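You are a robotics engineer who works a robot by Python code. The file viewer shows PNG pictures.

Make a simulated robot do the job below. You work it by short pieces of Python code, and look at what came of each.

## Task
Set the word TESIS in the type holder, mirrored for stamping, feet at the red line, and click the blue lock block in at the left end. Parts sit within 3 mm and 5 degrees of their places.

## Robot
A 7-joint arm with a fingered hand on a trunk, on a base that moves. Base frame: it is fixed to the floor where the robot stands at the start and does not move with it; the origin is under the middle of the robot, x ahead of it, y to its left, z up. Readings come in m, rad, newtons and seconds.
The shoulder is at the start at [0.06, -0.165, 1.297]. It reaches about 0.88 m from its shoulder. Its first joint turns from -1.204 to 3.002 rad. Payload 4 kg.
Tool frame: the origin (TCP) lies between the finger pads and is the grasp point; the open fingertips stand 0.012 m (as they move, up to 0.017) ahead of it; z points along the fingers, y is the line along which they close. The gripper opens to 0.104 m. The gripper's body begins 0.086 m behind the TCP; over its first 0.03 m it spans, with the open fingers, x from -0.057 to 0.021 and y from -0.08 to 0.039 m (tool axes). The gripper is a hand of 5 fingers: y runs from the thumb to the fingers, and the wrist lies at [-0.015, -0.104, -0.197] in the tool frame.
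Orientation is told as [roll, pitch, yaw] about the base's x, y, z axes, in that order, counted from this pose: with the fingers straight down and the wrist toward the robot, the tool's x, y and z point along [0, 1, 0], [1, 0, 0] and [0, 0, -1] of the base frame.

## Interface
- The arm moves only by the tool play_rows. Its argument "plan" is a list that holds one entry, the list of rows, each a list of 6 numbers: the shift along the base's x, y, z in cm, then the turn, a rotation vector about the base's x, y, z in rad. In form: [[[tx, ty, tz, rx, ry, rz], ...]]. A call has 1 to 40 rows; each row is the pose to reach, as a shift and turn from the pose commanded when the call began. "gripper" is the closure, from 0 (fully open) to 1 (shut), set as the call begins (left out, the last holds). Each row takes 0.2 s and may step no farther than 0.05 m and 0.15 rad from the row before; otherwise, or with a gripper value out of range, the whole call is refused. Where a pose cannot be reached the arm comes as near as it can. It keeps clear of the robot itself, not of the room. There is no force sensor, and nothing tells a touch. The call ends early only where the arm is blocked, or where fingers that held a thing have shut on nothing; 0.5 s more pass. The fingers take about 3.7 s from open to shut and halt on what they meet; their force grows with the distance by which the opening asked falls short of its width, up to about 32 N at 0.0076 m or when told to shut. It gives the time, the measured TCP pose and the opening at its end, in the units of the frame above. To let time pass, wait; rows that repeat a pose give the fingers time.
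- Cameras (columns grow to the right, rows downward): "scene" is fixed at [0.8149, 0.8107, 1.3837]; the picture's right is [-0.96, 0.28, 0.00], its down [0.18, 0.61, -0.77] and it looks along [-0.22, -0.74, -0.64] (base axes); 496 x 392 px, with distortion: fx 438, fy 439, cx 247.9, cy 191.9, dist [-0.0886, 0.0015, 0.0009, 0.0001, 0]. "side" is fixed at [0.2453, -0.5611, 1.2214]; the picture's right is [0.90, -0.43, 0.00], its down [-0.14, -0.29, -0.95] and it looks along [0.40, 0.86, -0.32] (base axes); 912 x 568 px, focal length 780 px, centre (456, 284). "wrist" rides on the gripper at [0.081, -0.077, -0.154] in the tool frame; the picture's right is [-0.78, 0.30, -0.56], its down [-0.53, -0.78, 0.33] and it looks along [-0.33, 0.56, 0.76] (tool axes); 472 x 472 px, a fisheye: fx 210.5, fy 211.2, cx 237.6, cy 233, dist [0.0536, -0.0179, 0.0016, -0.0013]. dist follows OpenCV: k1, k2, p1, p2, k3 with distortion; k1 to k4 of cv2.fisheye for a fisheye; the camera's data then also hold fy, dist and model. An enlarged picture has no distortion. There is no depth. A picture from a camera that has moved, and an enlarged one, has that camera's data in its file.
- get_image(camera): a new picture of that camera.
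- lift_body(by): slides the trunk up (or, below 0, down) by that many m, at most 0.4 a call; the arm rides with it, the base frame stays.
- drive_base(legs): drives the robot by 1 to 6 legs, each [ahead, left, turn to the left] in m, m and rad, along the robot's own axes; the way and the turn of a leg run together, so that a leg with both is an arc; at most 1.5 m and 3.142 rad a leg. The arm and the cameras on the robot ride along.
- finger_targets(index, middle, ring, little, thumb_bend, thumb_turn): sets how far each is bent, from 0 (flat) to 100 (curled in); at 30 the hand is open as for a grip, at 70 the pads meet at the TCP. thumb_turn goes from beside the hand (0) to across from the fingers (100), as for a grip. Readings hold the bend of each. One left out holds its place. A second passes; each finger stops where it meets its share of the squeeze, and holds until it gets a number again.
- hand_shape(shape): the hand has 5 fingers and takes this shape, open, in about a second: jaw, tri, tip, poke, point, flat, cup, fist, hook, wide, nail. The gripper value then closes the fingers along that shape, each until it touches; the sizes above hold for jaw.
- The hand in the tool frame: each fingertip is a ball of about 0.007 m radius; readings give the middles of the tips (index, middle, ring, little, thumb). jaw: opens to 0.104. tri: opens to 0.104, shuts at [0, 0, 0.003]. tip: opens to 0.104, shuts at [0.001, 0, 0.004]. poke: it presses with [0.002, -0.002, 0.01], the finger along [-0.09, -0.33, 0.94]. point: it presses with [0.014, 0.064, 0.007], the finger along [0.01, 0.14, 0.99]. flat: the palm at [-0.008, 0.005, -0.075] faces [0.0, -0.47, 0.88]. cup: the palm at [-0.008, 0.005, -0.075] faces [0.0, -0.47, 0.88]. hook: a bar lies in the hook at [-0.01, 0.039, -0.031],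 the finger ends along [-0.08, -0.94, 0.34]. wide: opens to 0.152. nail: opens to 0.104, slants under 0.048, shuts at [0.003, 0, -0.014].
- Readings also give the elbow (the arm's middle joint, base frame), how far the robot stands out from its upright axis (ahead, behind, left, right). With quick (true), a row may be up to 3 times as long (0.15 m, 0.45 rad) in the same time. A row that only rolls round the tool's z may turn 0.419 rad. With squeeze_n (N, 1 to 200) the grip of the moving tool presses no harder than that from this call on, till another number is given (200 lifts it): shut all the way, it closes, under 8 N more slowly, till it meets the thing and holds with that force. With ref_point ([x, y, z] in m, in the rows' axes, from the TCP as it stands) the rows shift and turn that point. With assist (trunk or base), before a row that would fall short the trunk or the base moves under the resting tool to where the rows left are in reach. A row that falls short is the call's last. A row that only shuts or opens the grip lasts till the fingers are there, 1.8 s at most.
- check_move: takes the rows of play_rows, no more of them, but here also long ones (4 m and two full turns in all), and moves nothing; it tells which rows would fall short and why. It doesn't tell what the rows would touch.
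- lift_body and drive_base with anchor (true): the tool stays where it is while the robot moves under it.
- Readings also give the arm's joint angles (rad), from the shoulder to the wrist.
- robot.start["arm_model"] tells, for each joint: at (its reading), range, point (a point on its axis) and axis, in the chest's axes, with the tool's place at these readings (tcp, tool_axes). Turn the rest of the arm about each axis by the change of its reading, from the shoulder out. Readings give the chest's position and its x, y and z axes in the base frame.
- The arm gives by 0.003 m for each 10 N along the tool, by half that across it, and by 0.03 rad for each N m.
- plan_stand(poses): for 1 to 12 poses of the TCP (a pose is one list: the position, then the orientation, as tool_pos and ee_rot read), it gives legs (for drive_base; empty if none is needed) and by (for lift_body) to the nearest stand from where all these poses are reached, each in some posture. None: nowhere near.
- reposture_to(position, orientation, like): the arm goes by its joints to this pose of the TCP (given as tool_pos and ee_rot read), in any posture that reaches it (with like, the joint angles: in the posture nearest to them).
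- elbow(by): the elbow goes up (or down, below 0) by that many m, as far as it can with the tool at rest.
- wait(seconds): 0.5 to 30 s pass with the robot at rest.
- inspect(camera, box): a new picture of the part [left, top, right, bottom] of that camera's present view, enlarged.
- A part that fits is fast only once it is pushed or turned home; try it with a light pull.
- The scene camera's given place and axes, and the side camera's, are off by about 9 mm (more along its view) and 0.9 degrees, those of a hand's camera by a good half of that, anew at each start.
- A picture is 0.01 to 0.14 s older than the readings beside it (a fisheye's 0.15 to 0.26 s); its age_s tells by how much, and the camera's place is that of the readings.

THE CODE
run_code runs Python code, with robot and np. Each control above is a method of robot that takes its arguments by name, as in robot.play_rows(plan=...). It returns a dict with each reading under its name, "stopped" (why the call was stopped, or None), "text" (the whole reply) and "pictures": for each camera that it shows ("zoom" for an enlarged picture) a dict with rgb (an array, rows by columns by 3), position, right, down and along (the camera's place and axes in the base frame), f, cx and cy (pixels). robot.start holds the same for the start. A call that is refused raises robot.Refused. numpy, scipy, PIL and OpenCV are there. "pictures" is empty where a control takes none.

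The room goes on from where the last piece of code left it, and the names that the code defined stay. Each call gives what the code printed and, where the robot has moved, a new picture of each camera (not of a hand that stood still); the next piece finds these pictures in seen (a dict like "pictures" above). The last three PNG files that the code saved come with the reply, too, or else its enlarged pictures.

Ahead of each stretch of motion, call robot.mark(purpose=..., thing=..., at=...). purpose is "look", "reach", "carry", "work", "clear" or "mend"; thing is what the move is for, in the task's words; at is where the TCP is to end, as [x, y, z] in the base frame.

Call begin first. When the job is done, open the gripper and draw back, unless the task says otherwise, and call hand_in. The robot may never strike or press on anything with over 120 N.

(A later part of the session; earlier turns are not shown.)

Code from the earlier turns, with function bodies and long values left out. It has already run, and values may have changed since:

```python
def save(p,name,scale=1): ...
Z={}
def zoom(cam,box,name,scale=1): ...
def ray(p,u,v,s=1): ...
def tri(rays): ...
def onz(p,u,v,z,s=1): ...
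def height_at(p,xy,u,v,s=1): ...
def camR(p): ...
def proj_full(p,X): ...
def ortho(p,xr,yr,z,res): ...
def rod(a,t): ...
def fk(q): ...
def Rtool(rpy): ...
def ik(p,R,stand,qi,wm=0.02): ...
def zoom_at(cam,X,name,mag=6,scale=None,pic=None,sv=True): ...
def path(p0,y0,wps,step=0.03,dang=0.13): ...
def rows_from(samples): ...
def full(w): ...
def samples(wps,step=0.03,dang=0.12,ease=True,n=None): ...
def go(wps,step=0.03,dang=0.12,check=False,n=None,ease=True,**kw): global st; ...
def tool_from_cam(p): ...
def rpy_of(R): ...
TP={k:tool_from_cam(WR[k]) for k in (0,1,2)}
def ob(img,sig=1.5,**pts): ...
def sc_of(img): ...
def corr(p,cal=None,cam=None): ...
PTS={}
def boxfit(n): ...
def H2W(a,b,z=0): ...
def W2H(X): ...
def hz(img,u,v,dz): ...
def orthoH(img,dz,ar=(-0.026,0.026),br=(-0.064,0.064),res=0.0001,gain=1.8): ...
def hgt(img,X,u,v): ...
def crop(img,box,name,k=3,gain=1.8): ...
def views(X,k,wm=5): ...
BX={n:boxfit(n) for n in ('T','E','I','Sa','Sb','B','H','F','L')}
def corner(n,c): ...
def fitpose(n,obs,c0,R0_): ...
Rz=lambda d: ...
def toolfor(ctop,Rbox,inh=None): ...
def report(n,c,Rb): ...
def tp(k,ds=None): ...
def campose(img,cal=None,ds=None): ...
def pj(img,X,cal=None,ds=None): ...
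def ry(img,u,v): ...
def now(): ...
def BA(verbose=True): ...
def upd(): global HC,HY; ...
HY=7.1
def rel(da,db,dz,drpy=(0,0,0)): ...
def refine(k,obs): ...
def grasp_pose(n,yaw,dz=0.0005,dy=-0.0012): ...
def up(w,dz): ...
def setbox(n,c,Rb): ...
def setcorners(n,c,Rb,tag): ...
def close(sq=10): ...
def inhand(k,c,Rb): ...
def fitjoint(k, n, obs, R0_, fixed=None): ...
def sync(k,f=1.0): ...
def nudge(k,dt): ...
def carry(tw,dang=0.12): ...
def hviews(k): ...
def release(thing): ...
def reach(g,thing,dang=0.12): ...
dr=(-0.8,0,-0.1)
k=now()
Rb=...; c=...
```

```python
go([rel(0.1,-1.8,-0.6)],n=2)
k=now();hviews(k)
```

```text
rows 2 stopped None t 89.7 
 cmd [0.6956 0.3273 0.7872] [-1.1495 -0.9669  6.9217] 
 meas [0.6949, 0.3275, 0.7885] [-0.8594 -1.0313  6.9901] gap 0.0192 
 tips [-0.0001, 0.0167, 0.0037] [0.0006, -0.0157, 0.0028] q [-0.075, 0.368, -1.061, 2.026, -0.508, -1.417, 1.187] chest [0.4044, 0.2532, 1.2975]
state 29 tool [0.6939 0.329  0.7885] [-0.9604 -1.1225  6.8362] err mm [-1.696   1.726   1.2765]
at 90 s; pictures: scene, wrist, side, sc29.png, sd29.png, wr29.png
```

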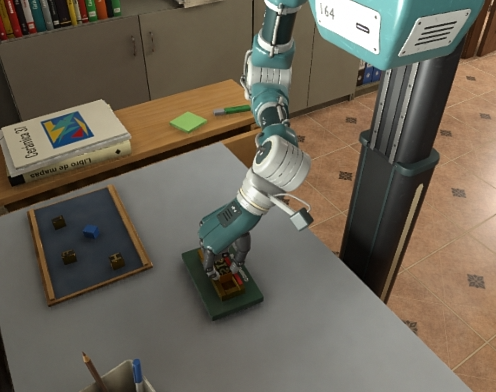

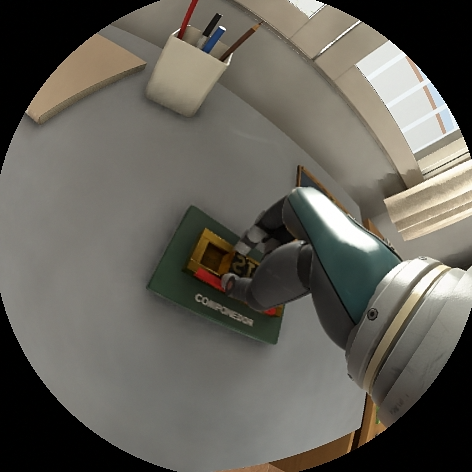

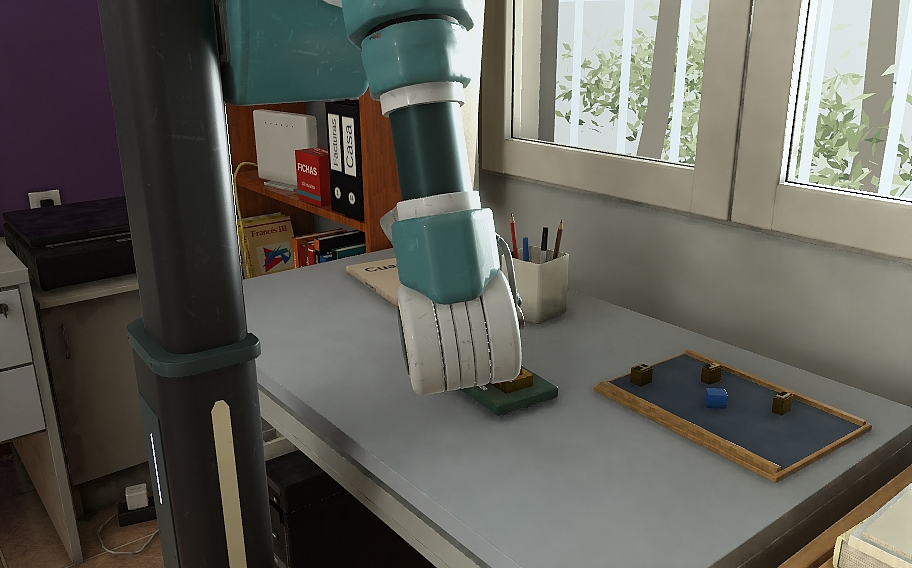

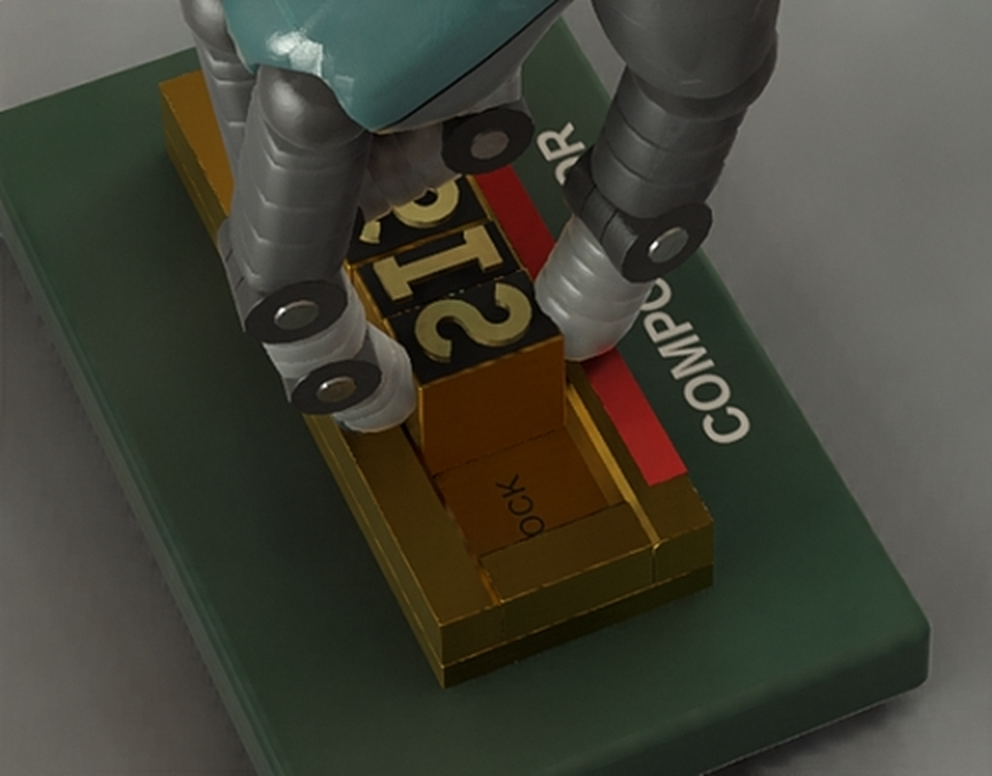

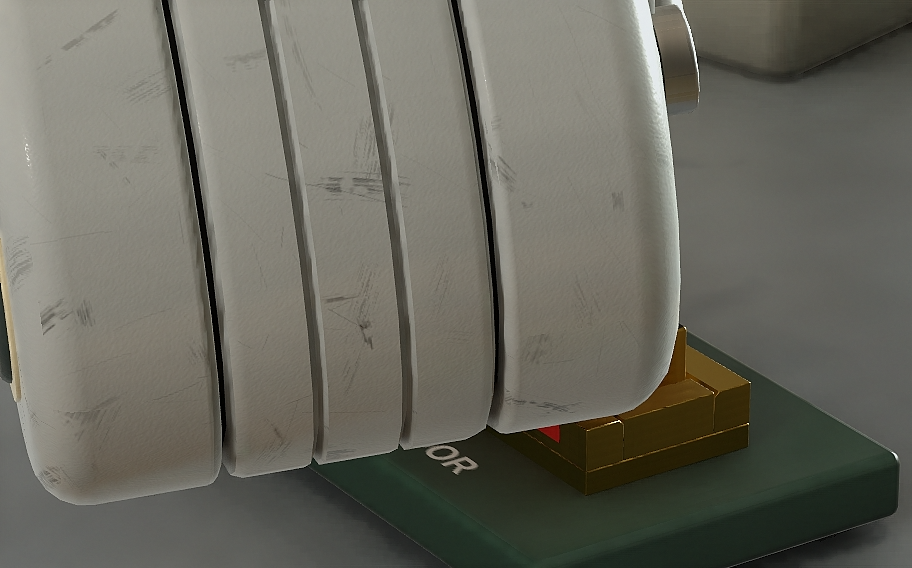

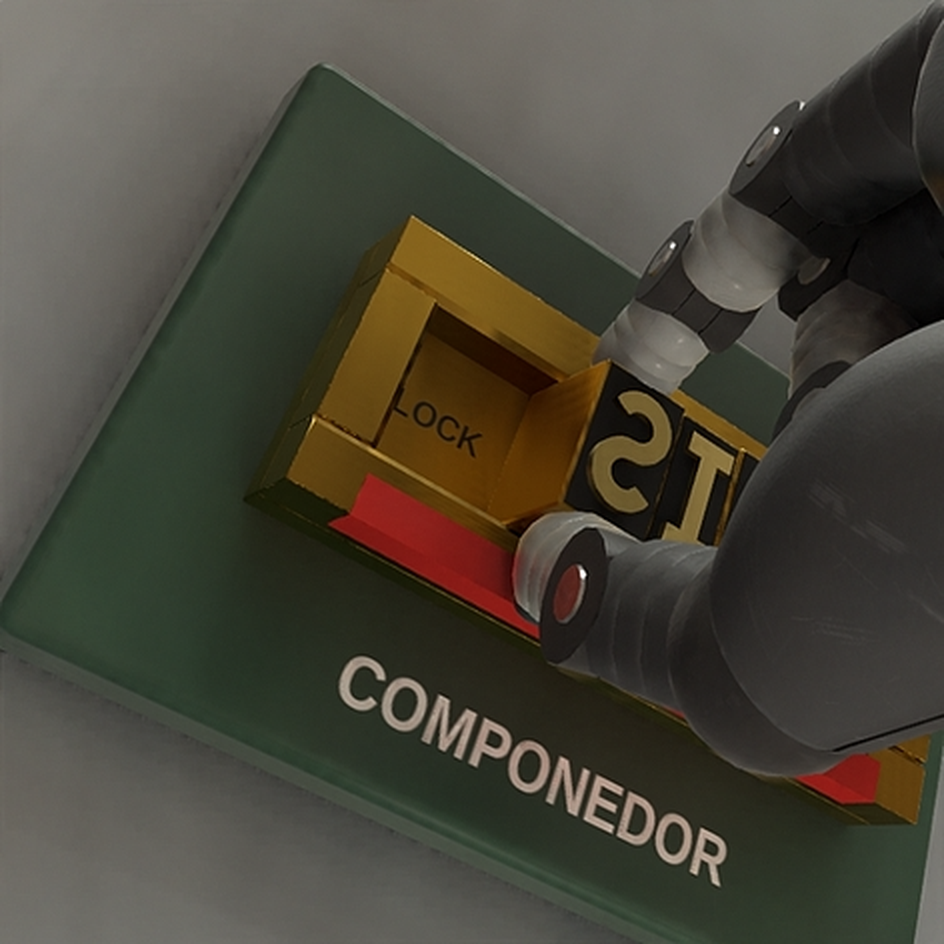

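```python
c,Rb=fitjoint(29,'Sa',{'wr29':dict(t4=(610,359),t1=(685,407),t3=(562,503),b4=(532,396)),'sc29':dict(t2=(525,270),t3=(561,334),t4=(418,385),t1=(384,319),b3=(566,427))},Rz(HY),{'wr29':dict(hD=(413,215),hC=(285,478),r3=(369,473),r4=(351,513),hCb=(244,497),hB=(917,824),r2=(876,803))})
report('Sa',c,Rb)
assert W2H(c)[1]<0.0205
release('second type S')
gB=grasp_pose('B',BX['B'][1],dz=0.0,dy=-0.0004)
reach(gB,'blue lock block')
k=now();views(TP[k][0]-[0,0,0.015],k,4)
zoom_at('scene',H2W(0,0,0),'scH');save(Z['sd%d'%k],'sd.png');save(Z['wr%d'%k],'wr.png',2)
for n in '1234': print(n,pj('wr%d'%k,PTS['B'+n]),pj('sd%d'%k,PTS['B'+n]))
```

```text
Sa top centre [0.6957 0.3289 0.7886] rpy [1.0263 0.146  6.915 ] res 1.34 tool vs cmd [-1.5703  1.5643  0.9874]
top [-0.0512 19.3981 12.9859] bottom [-0.1048 19.7834 -8.5106] rpy in holder [ 1.0263  0.146  -0.185 ]
rows 1 stopped None t 91.9 
 cmd [0.6956 0.3273 0.7872] [-1.1495 -0.9669  6.9217] 
 meas [0.6959, 0.3278, 0.786] [-0.8594 -1.0313  6.9901] gap 0.0356 
 tips [0.0006, 0.0251, 0.0038] [-0.0003, -0.0264, 0.004] q [-0.073, 0.368, -1.059, 2.019, -0.508, -1.414, 1.187] chest [0.4044, 0.2531, 1.2975]
rows 17 stopped None t 96.5 
 cmd [0.9227 0.1234 0.7884] [  0.       0.     -31.8486] 
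 meas [0.9222, 0.1232, 0.7879] [  0.2865   0.     -31.3981] gap 0.0355 
 tips [0.0006, 0.0251, 0.0038] [-0.0003, -0.0264, 0.004] q [0.122, 0.501, -0.515, 1.735, -0.129, -1.398, 1.319] chest [0.4055, 0.252, 1.2982]
state 30 tool [0.9215 0.1239 0.7877] [  0.2295  -0.1129 -31.5651] err mm [-1.1715  0.5002 -0.6781]
1 [[547.4116 353.4936]] [[530.9908 327.271 ]]
2 [[494.7201 503.7264]] [[417.4201 321.6445]]
3 [[374.179  436.2965]] [[400.2613 280.7759]]
4 [[435.4417 284.6854]] [[512.064 286.188]]
at 97 s; pictures: scene, wrist, side, scH.png, sd.png, wr.png
```

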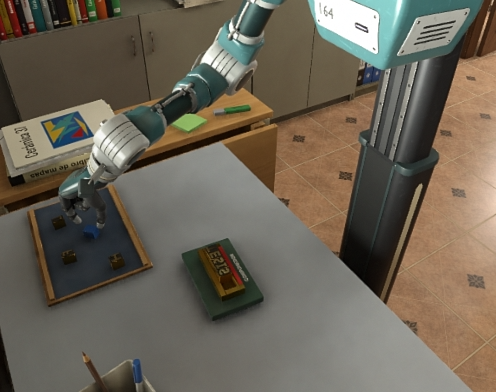

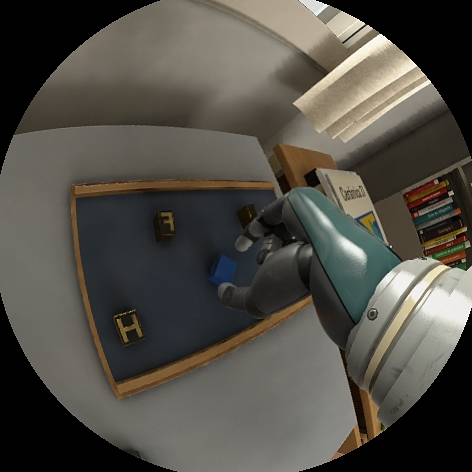

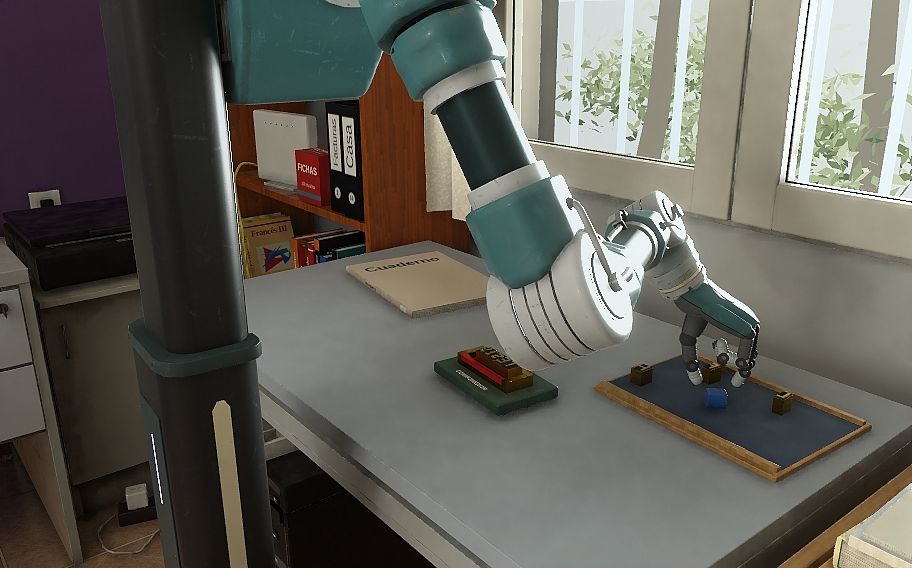

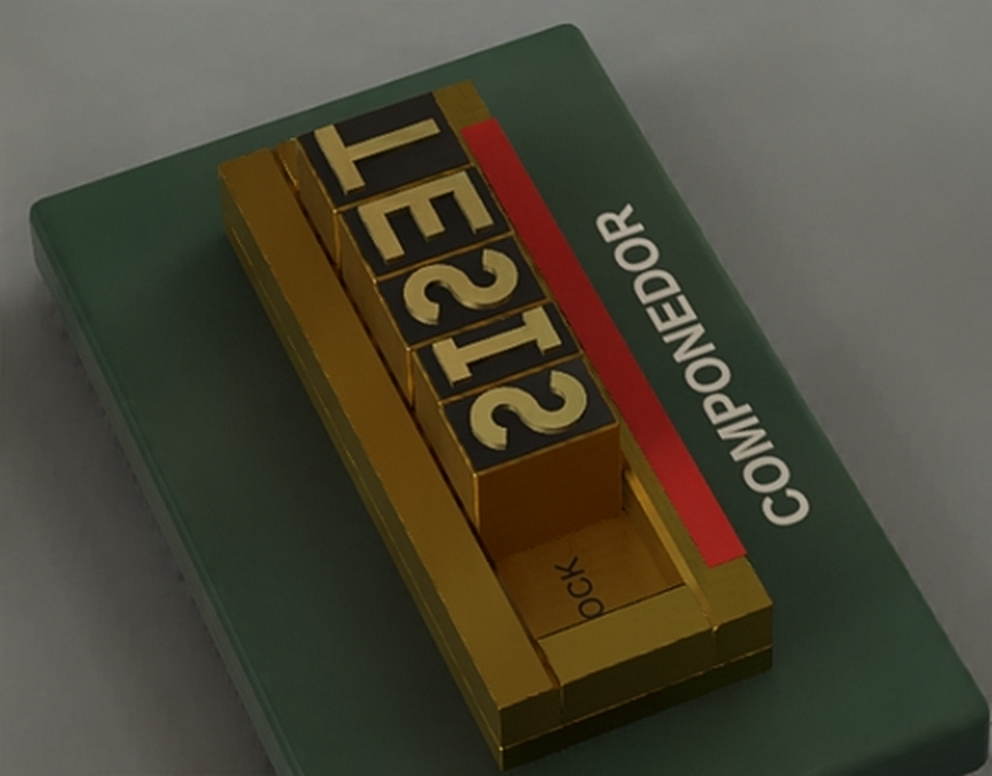

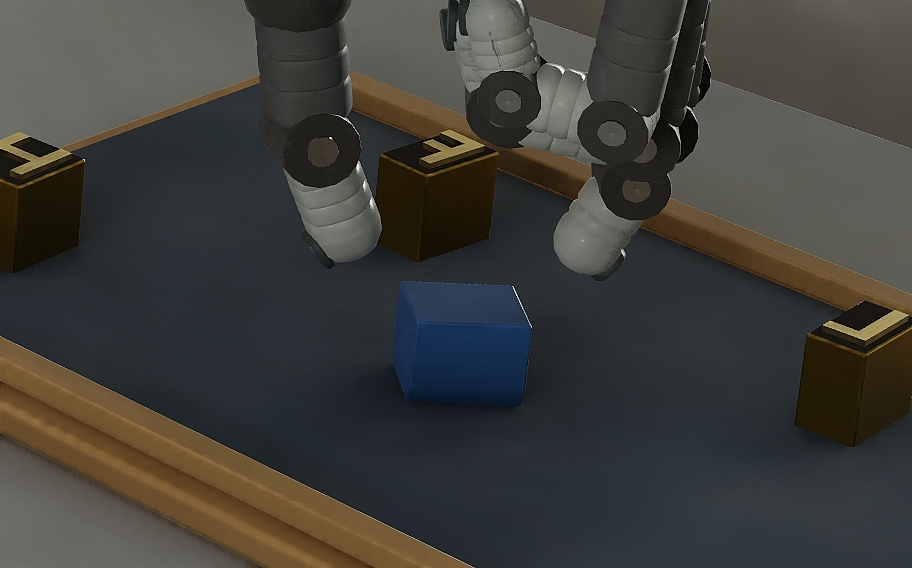

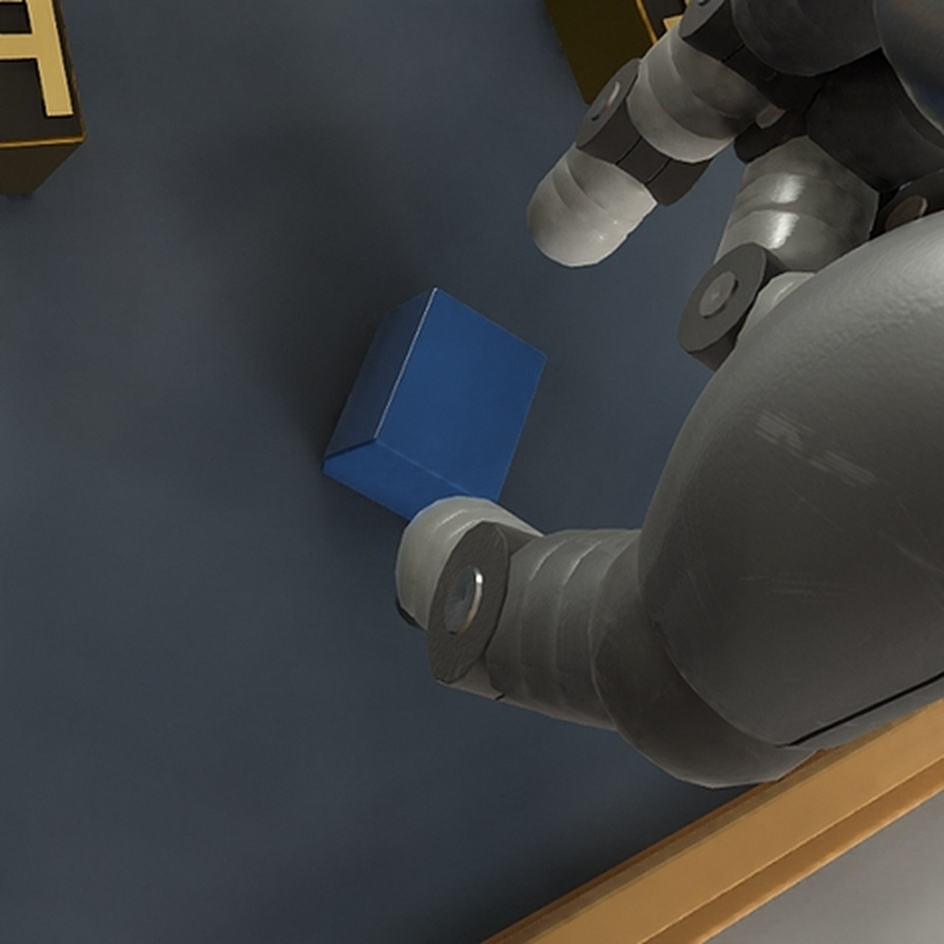

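```python
refine(30,{'wr30':dict(B4=(436,287),B1=(547,356),B3=(375,439))})
print('S2',[hz('scH',*uv,0.012) for uv in [(441,404),(582,354),(618,422),(475,473)]])
sync(30,0.8)
gB=grasp_pose('B',BX['B'][1]-0.25,dz=0.0004,dy=-0.0002)
go([up(gB,0.013),gB],step=0.006)
k=now();views(TP[k][0]-[0,0,0.005],k,4)
```

```text
state 30 [0.9219 0.1238 0.7877] [  0.226   -0.1141 -31.5667] vs cmd [-0.8152  0.4567 -0.718 ] res 0.64
S2 [array([11.787 , 11.9995, 12.    ]), array([-11.5978,  12.0845,  12.    ]), array([-11.2606,  26.6252,  12.    ]), array([12.1682, 26.4492, 12.    ])]
rows 4 stopped None t 97.7 
 cmd [0.9229 0.1233 0.7678] [  0.       0.     -32.0986] 
 meas [0.9225, 0.122, 0.7677] [ -0.2865   0.1146 -31.9137] gap 0.0355 
 tips [0.0006, 0.0251, 0.0038] [-0.0003, -0.0264, 0.004] q [0.122, 0.478, -0.525, 1.669, -0.155, -1.358, 1.337] chest [0.4055, 0.2521, 1.2982]
state 31 tool [0.9226 0.123  0.7674] [ -0.3217  -0.1118 -32.0438] err mm [-0.2406 -0.2366 -0.3972]
at 98 s; pictures: scene, wrist, side, sc31.png, sd31.png, wr31.png
```

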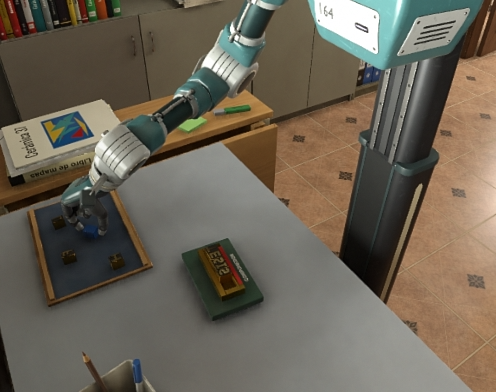

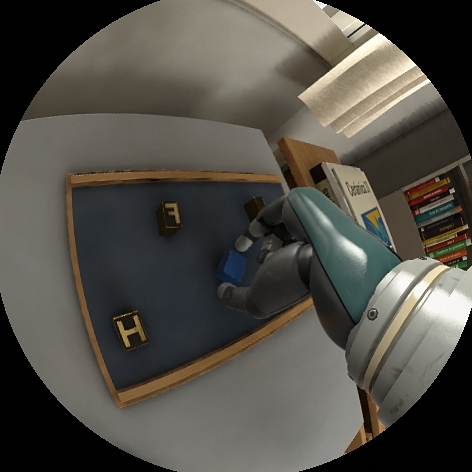

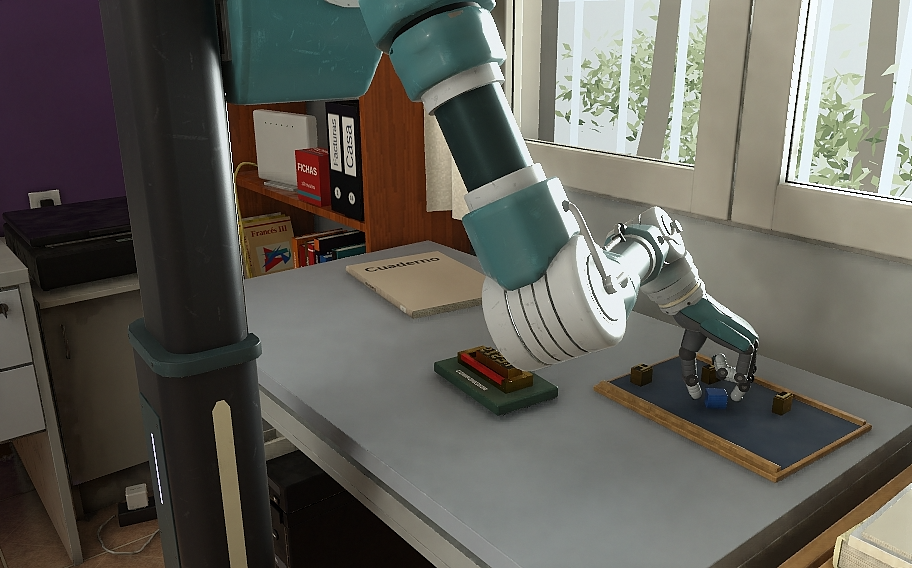

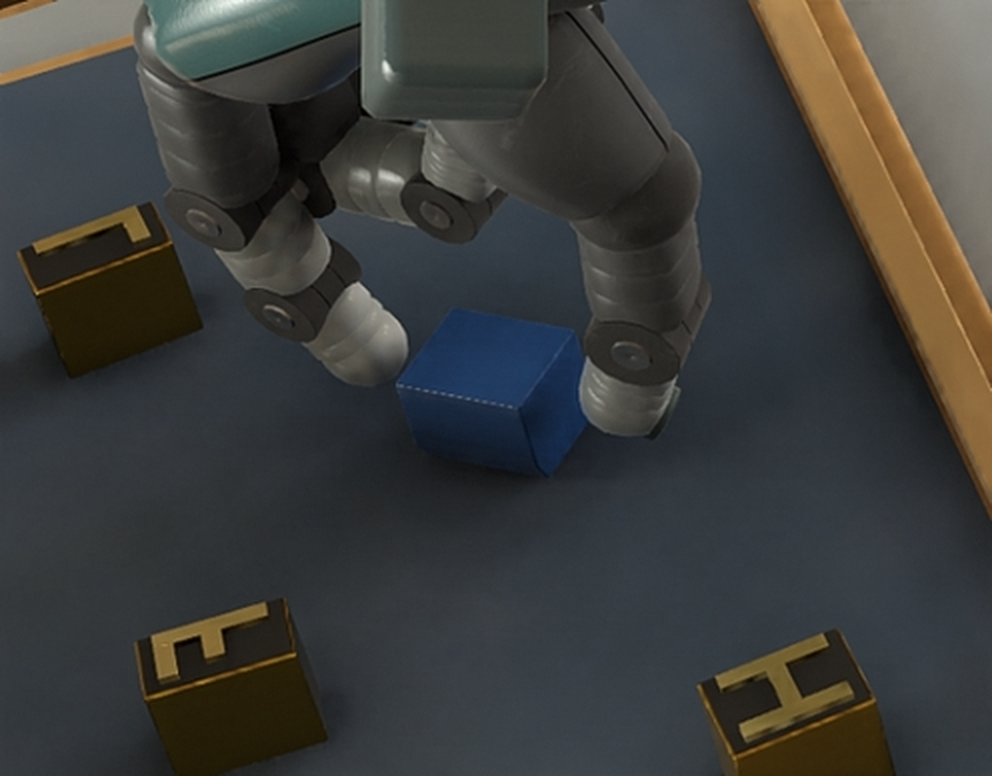

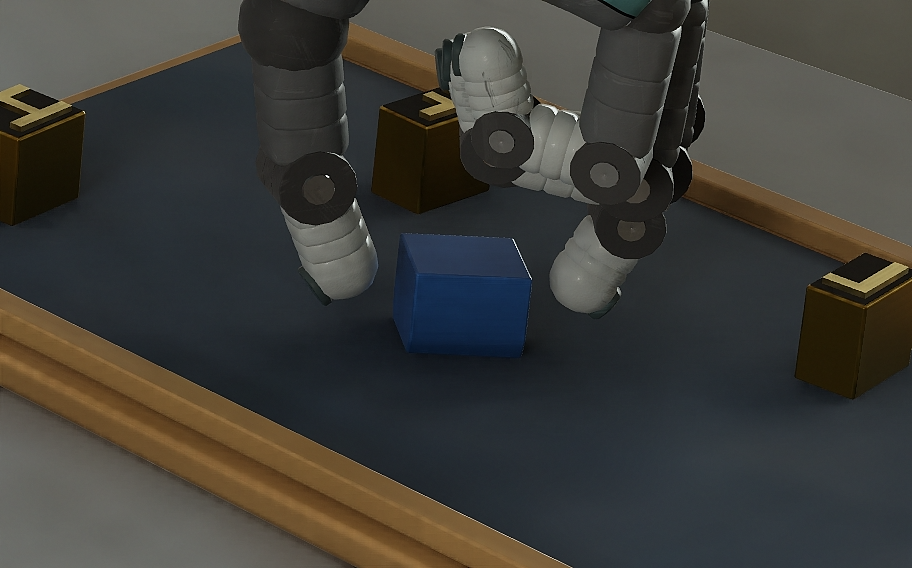

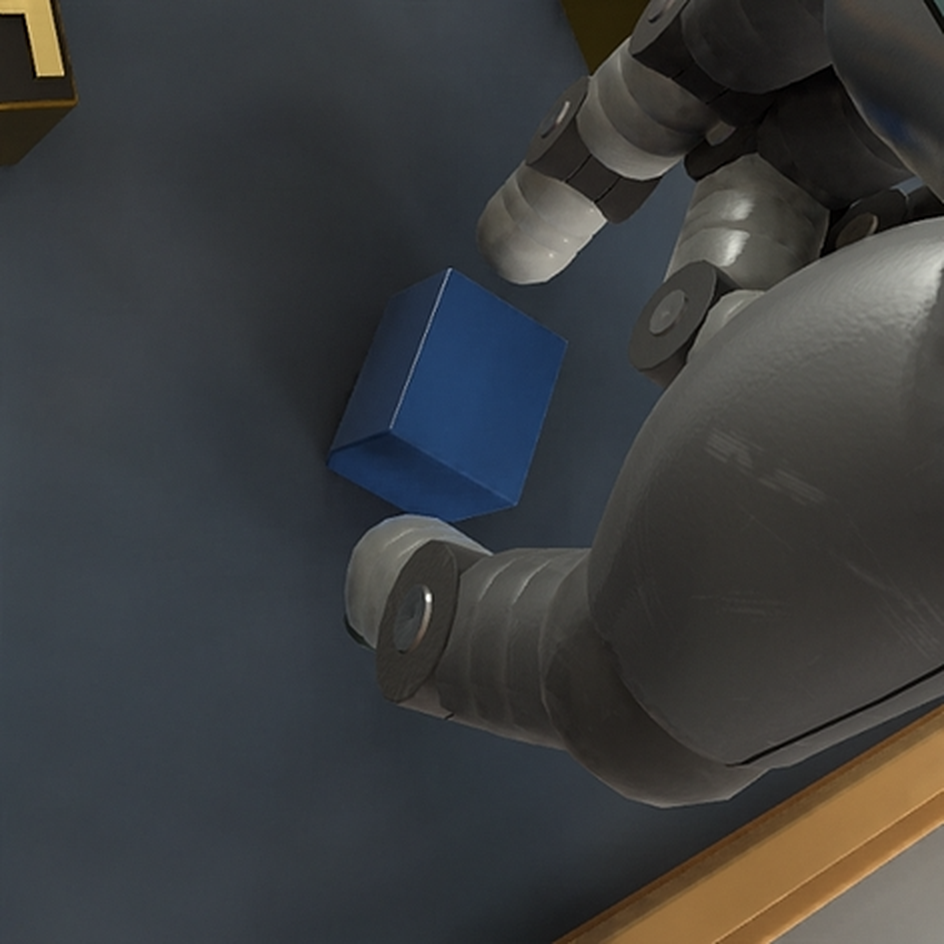

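```python
refine(31,{'wr31':dict(B4=(450,267),B1=(568,342),B3=(391,430),B2=(517,504))})
t,R=TP[31];d=R.T@(BX['B'][0]-t);print(d*1000)
if abs(d[0])<0.0015 and d[2]<0.0017:
    close();k=now();views(TP[k][0]-[0,0,0.005],k,4)
```

```text
state 31 [0.9218 0.1222 0.768 ] [ -0.3421  -0.1302 -32.0416] vs cmd [-1.0402 -1.0929  0.2049] res 0.88
[1.4817 0.5005 0.5972]
rows 1 stopped None t 99.2 
 cmd [0.9229 0.1233 0.7678] [  0.       0.     -32.0986] 
 meas [0.9225, 0.1222, 0.768] [ -0.1719   0.1146 -31.9137] gap 0.0236 
 tips [0.0009, 0.0154, 0.0028] [0.0001, -0.019, 0.0015] q [0.122, 0.478, -0.524, 1.67, -0.155, -1.358, 1.337] chest [0.4055, 0.2521, 1.2982]
state 32 tool [0.9227 0.1233 0.7676] [ -0.2644  -0.1226 -32.0459] err mm [-0.1387 -0.0229 -0.1647]
at 99 s; pictures: scene, wrist, side, sc32.png, sd32.png, wr32.png
```

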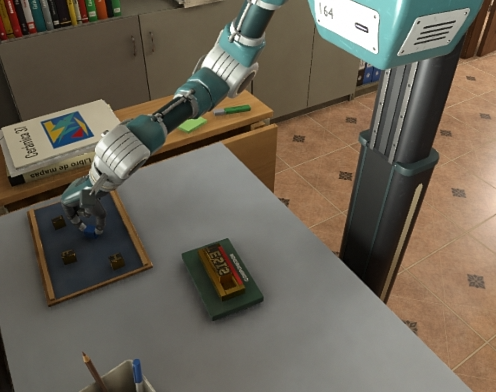

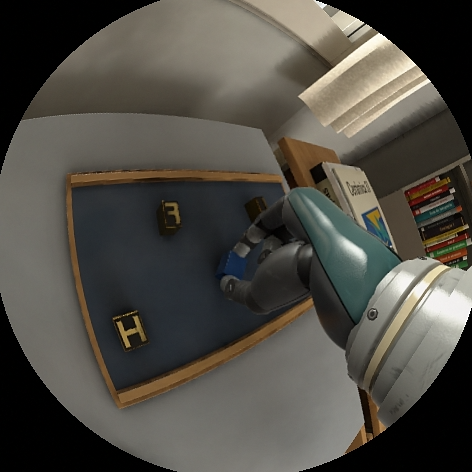

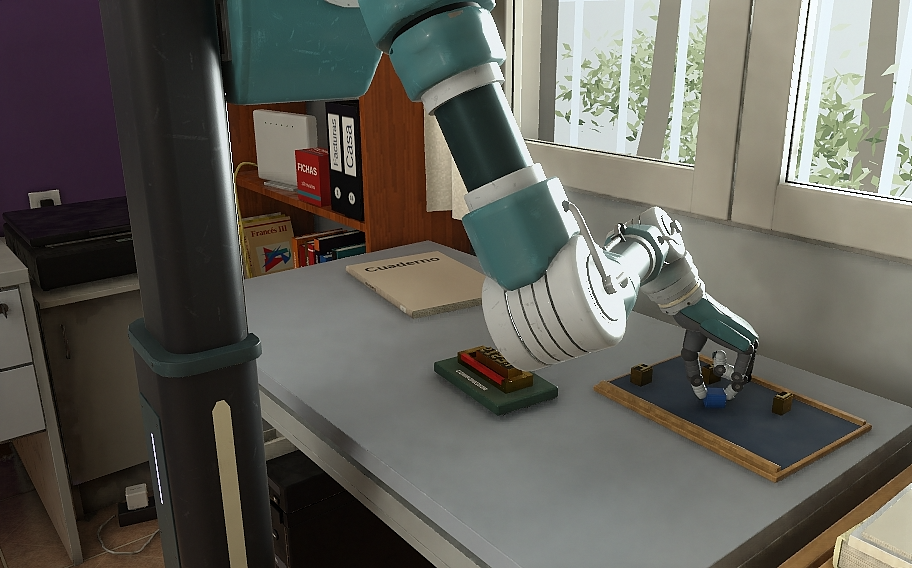

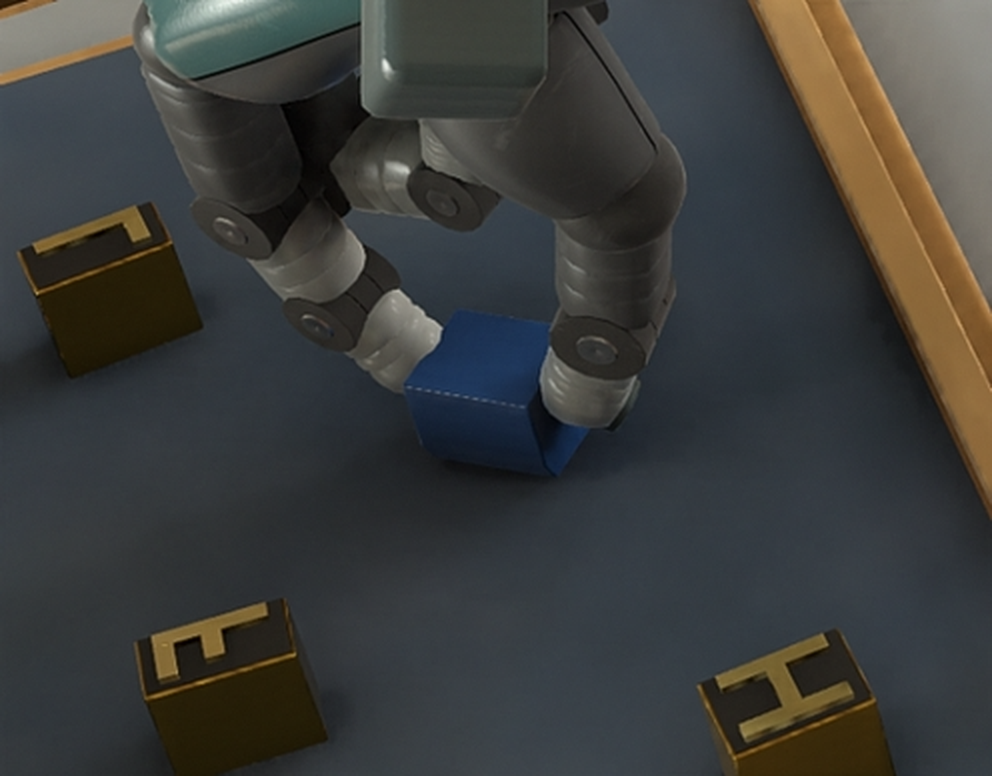

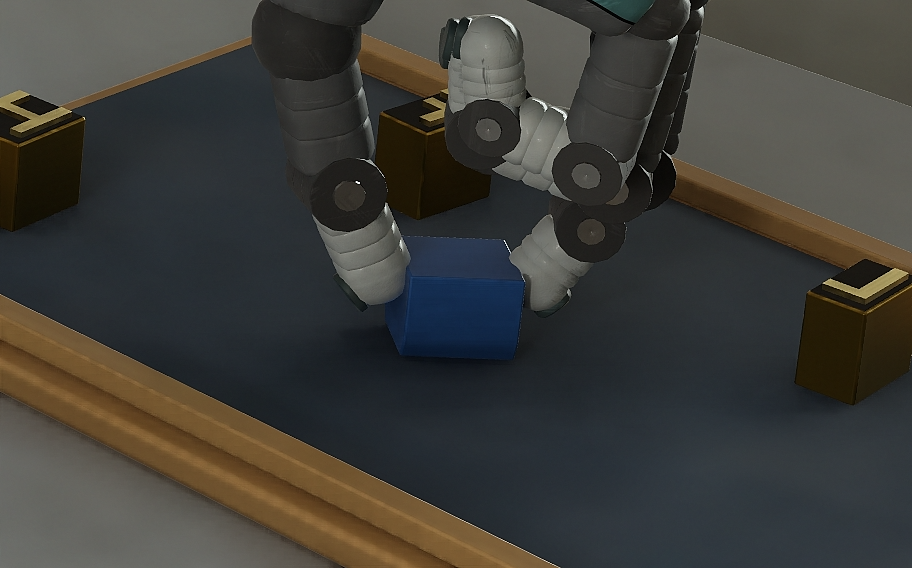

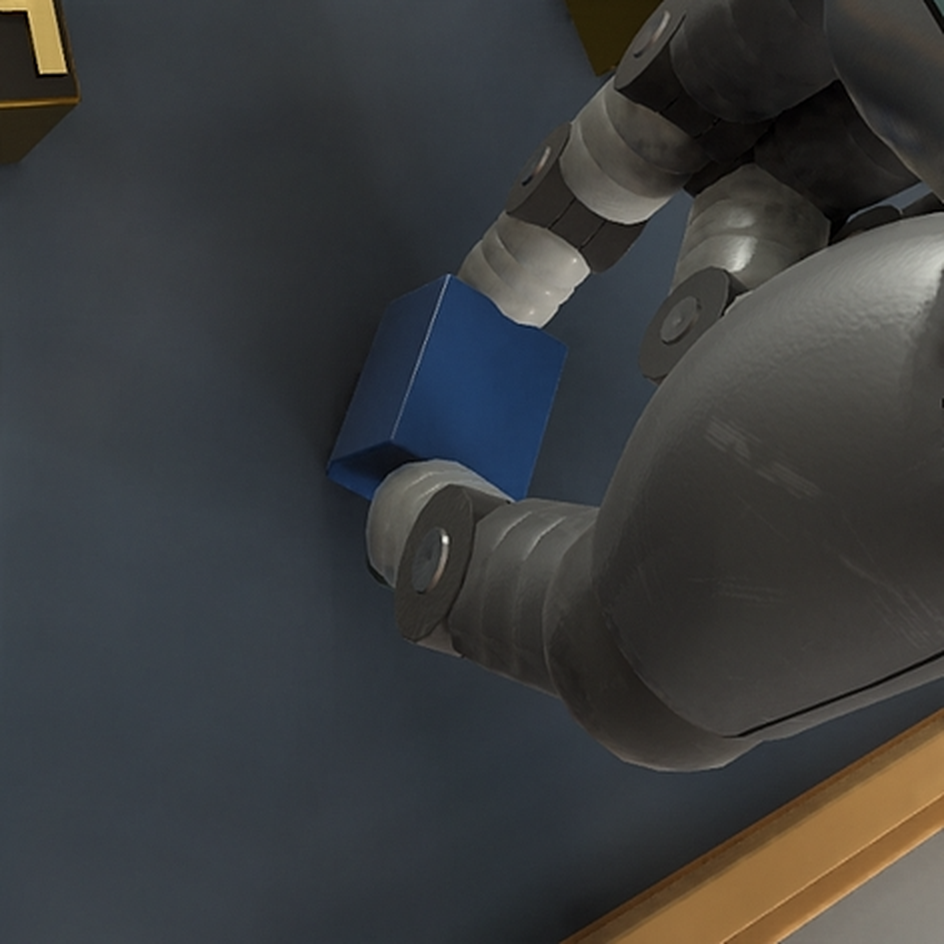

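```python
c,Rb=fitjoint(32,'B',{'wr32':dict(t4=(448,274),t1=(568,347),t3=(391,440)),'sd32':dict(t1=(524,280),t4=(504,240),t2=(410,276)),'sc32':dict(t1=(459,310),t4=(405,386),t3=(526,406))},Rz(-32))
INH=inhand(32,c,Rb)
tw=toolfor(H2W(0.001,0.0405,0.020+0.004),Rz(HY));print(tw)
robot.mark(purpose='carry',thing='blue lock block',at=[float(x) for x in toolfor(H2W(0,0.0383,0.0125),Rz(HY))[:3]])
carry(tw)
k=now();hviews(k)
```

```text
B top centre [0.922  0.1244 0.7682] rpy [  0.116    0.6897 -30.8183] res 0.87 tool vs cmd [-1.0267 -0.6734  0.04  ]
in hand [ 1.5558 -0.8521 -0.3416]
[np.float64(0.6951932436148252), np.float64(0.34847046601837944), np.float64(0.7992695339796532), np.float64(-0.3664347044210413), np.float64(-0.8220259747126395), np.float64(5.877582515623669)]
rows 20 stopped None t 104.3 
 cmd [0.6952 0.3485 0.7993] [-0.3664 -0.822   5.8776] 
 meas [0.6962, 0.348, 0.8003] [-0.3438 -0.7448  5.9588] gap 0.0227 
 tips [0.0, 0.016, 0.0029] [0.0017, -0.0184, 0.0021] q [-0.04, 0.312, -1.08, 2.014, -0.504, -1.477, 1.185] chest [0.4045, 0.2539, 1.297]
state 33 tool [0.696  0.3494 0.8004] [-0.4847 -0.7431  5.8632] err mm [0.8011 0.8909 1.1292]
at 104 s; pictures: scene, wrist, side, sc33.png, sd33.png, wr33.png
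```

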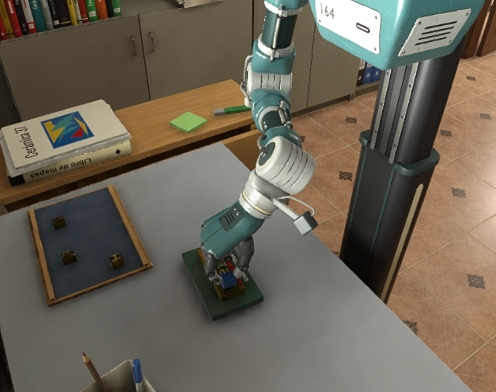

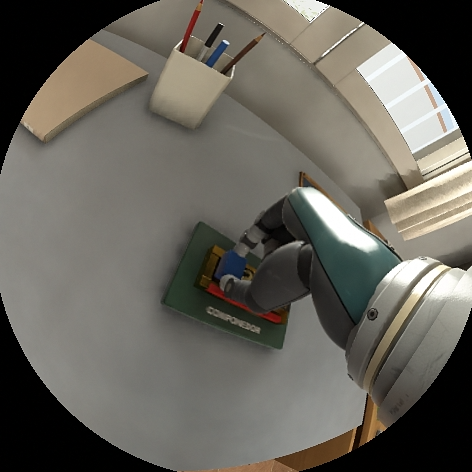

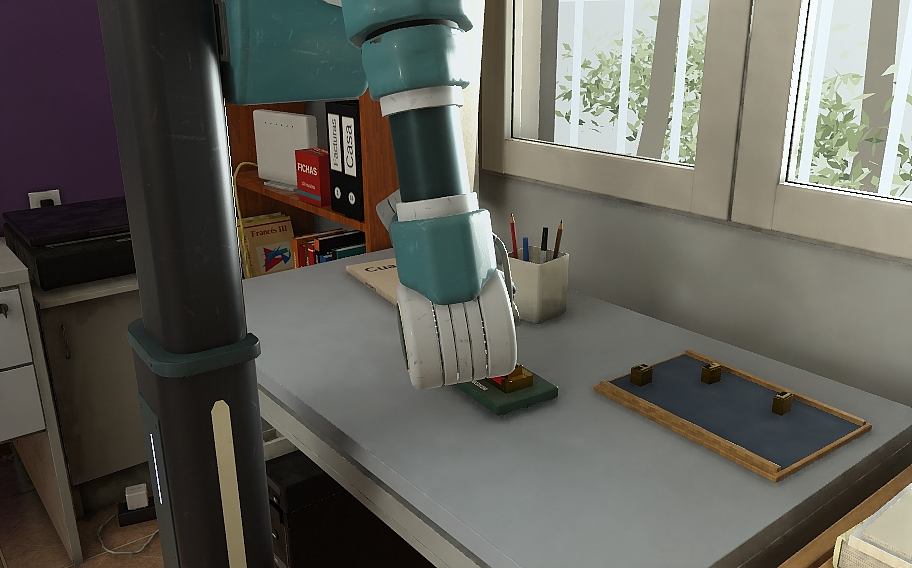

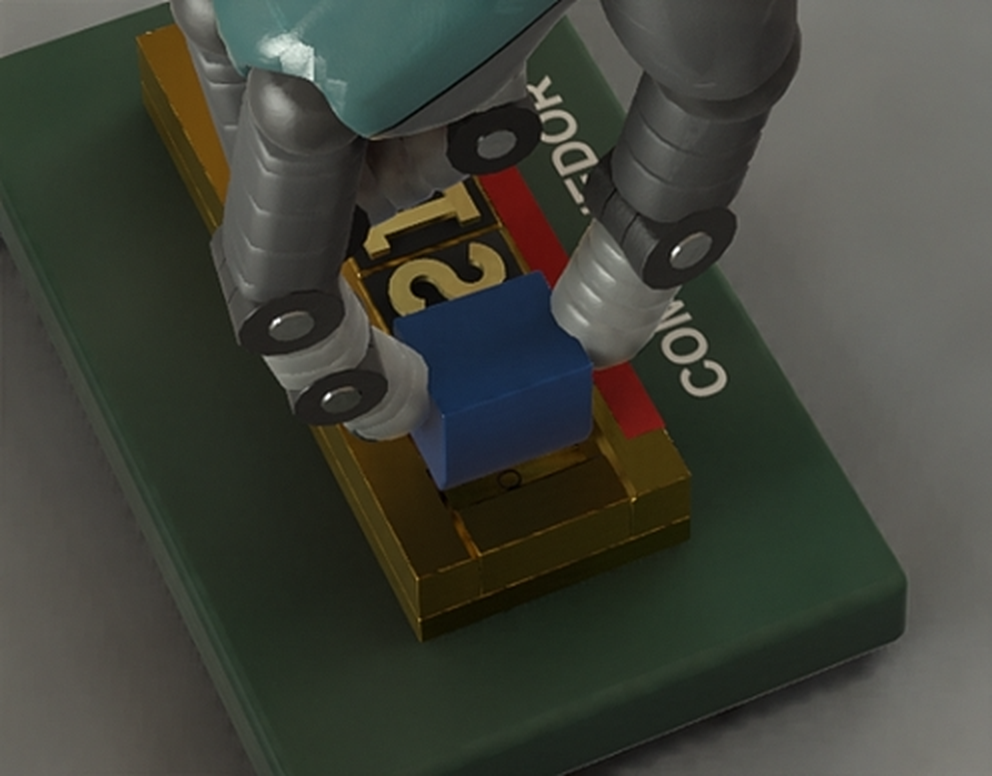

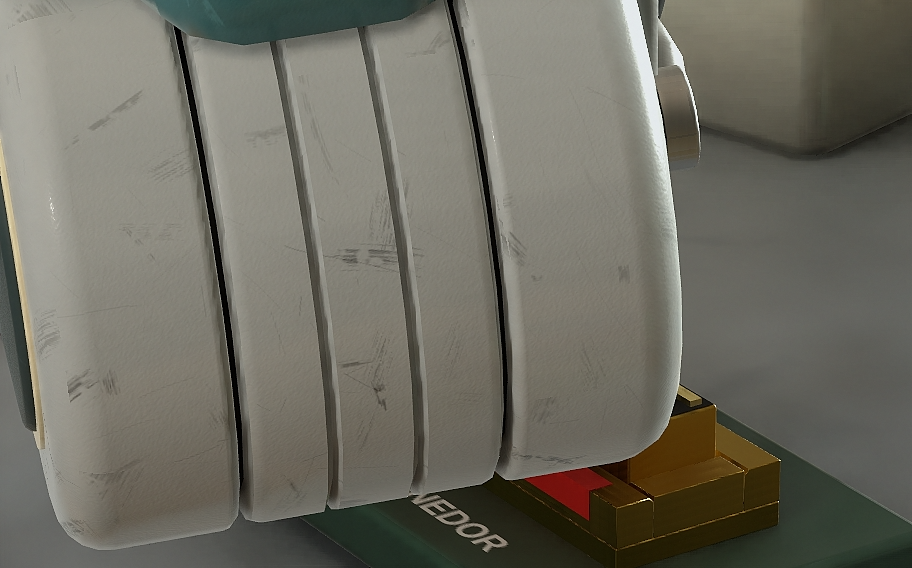

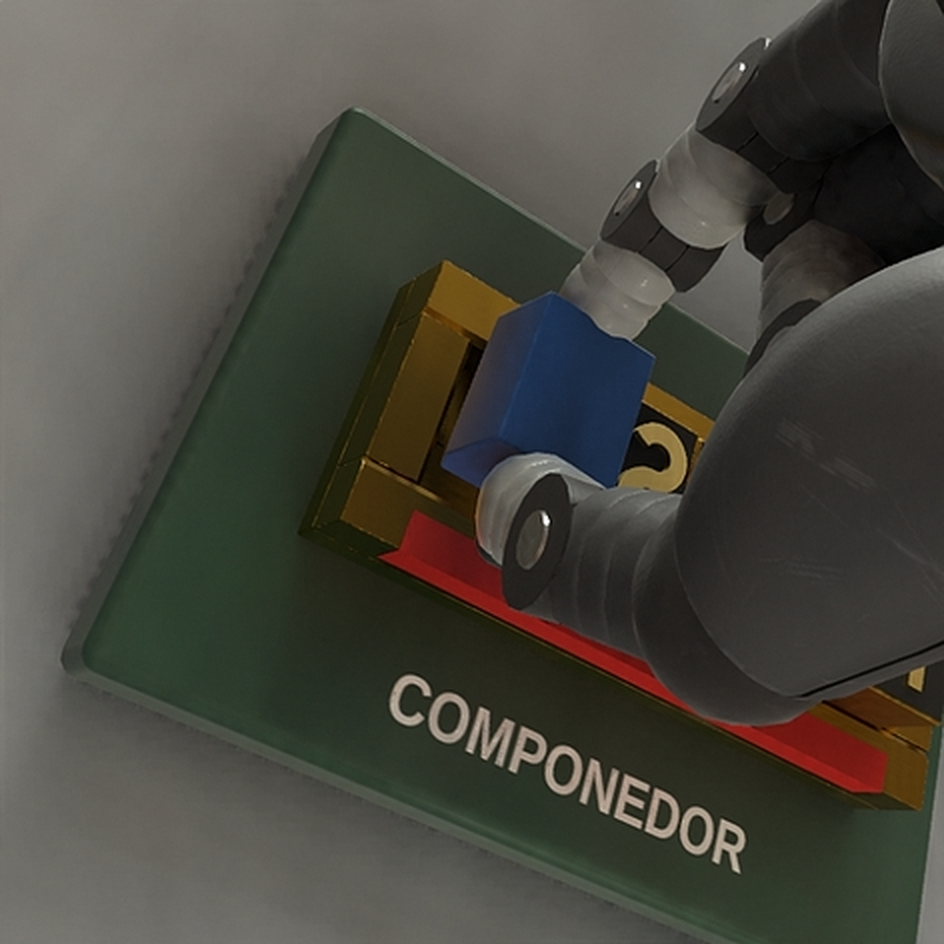

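```python
c,Rb=fitjoint(33,'B',{'wr33':dict(t4=(553,291),t1=(656,356),t3=(498,436)),'sc33':dict(t2=(541,269),t3=(591,360),t4=(442,412),t1=(394,320))},Rz(HY),{'wr33':dict(hD=(445,259),hC=(340,516),r3=(415,510),r4=(400,549),hCb=(298,533),hB=(920,810),r2=(884,792))})
report('B',c,Rb)
t,R=TP[33];report('B',t+R@INH[0],R@INH[1]);inhand(33,c,Rb);
```

```text
B top centre [0.6948 0.3501 0.7991] rpy [ 1.8453 -0.8054  6.2989] res 1.33 tool vs cmd [ 0.0094  0.2594 -0.0604]
top [ 1.6657 40.6293 23.4936] bottom [ 1.9484 41.2534  4.0057] rpy in holder [ 1.8453 -0.8054 -0.8011]
top [ 1.0413 40.7558 23.9415] bottom [ 1.007  40.7624  4.4416] rpy in holder [0.0194 0.1006 0.0245]
in hand [ 1.4452 -0.2309  0.1148]
at 104 s; pictures: none, as the robot has not moved
```

```python
dr=(-0.7,0.3,0.4)
go([rel(-1.5,-2.7,-1.2,dr),rel(-1.5,-2.7,-10.8,dr)],step=[0.0015,0.0022])
k=now();hviews(k)
```

```text
rows 7 stopped None t 106.0 
 cmd [0.694  0.3456 0.7885] [-1.0664 -0.522   6.2776] 
 meas [0.6939, 0.3457, 0.7887] [-0.8594 -0.4584  6.4744] gap 0.0234 
 tips [0.0, 0.016, 0.0029] [0.0012, -0.0173, 0.0021] q [-0.049, 0.323, -1.082, 1.995, -0.506, -1.45, 1.192] chest [0.4047, 0.2539, 1.297]
state 34 tool [0.693  0.3446 0.7898] [-0.7962 -0.5784  6.3881] err mm [-1.0162 -1.0227  1.3547]
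at 106 s; pictures: scene, wrist, side, sc34.png, sd34.png, wr34.png
```

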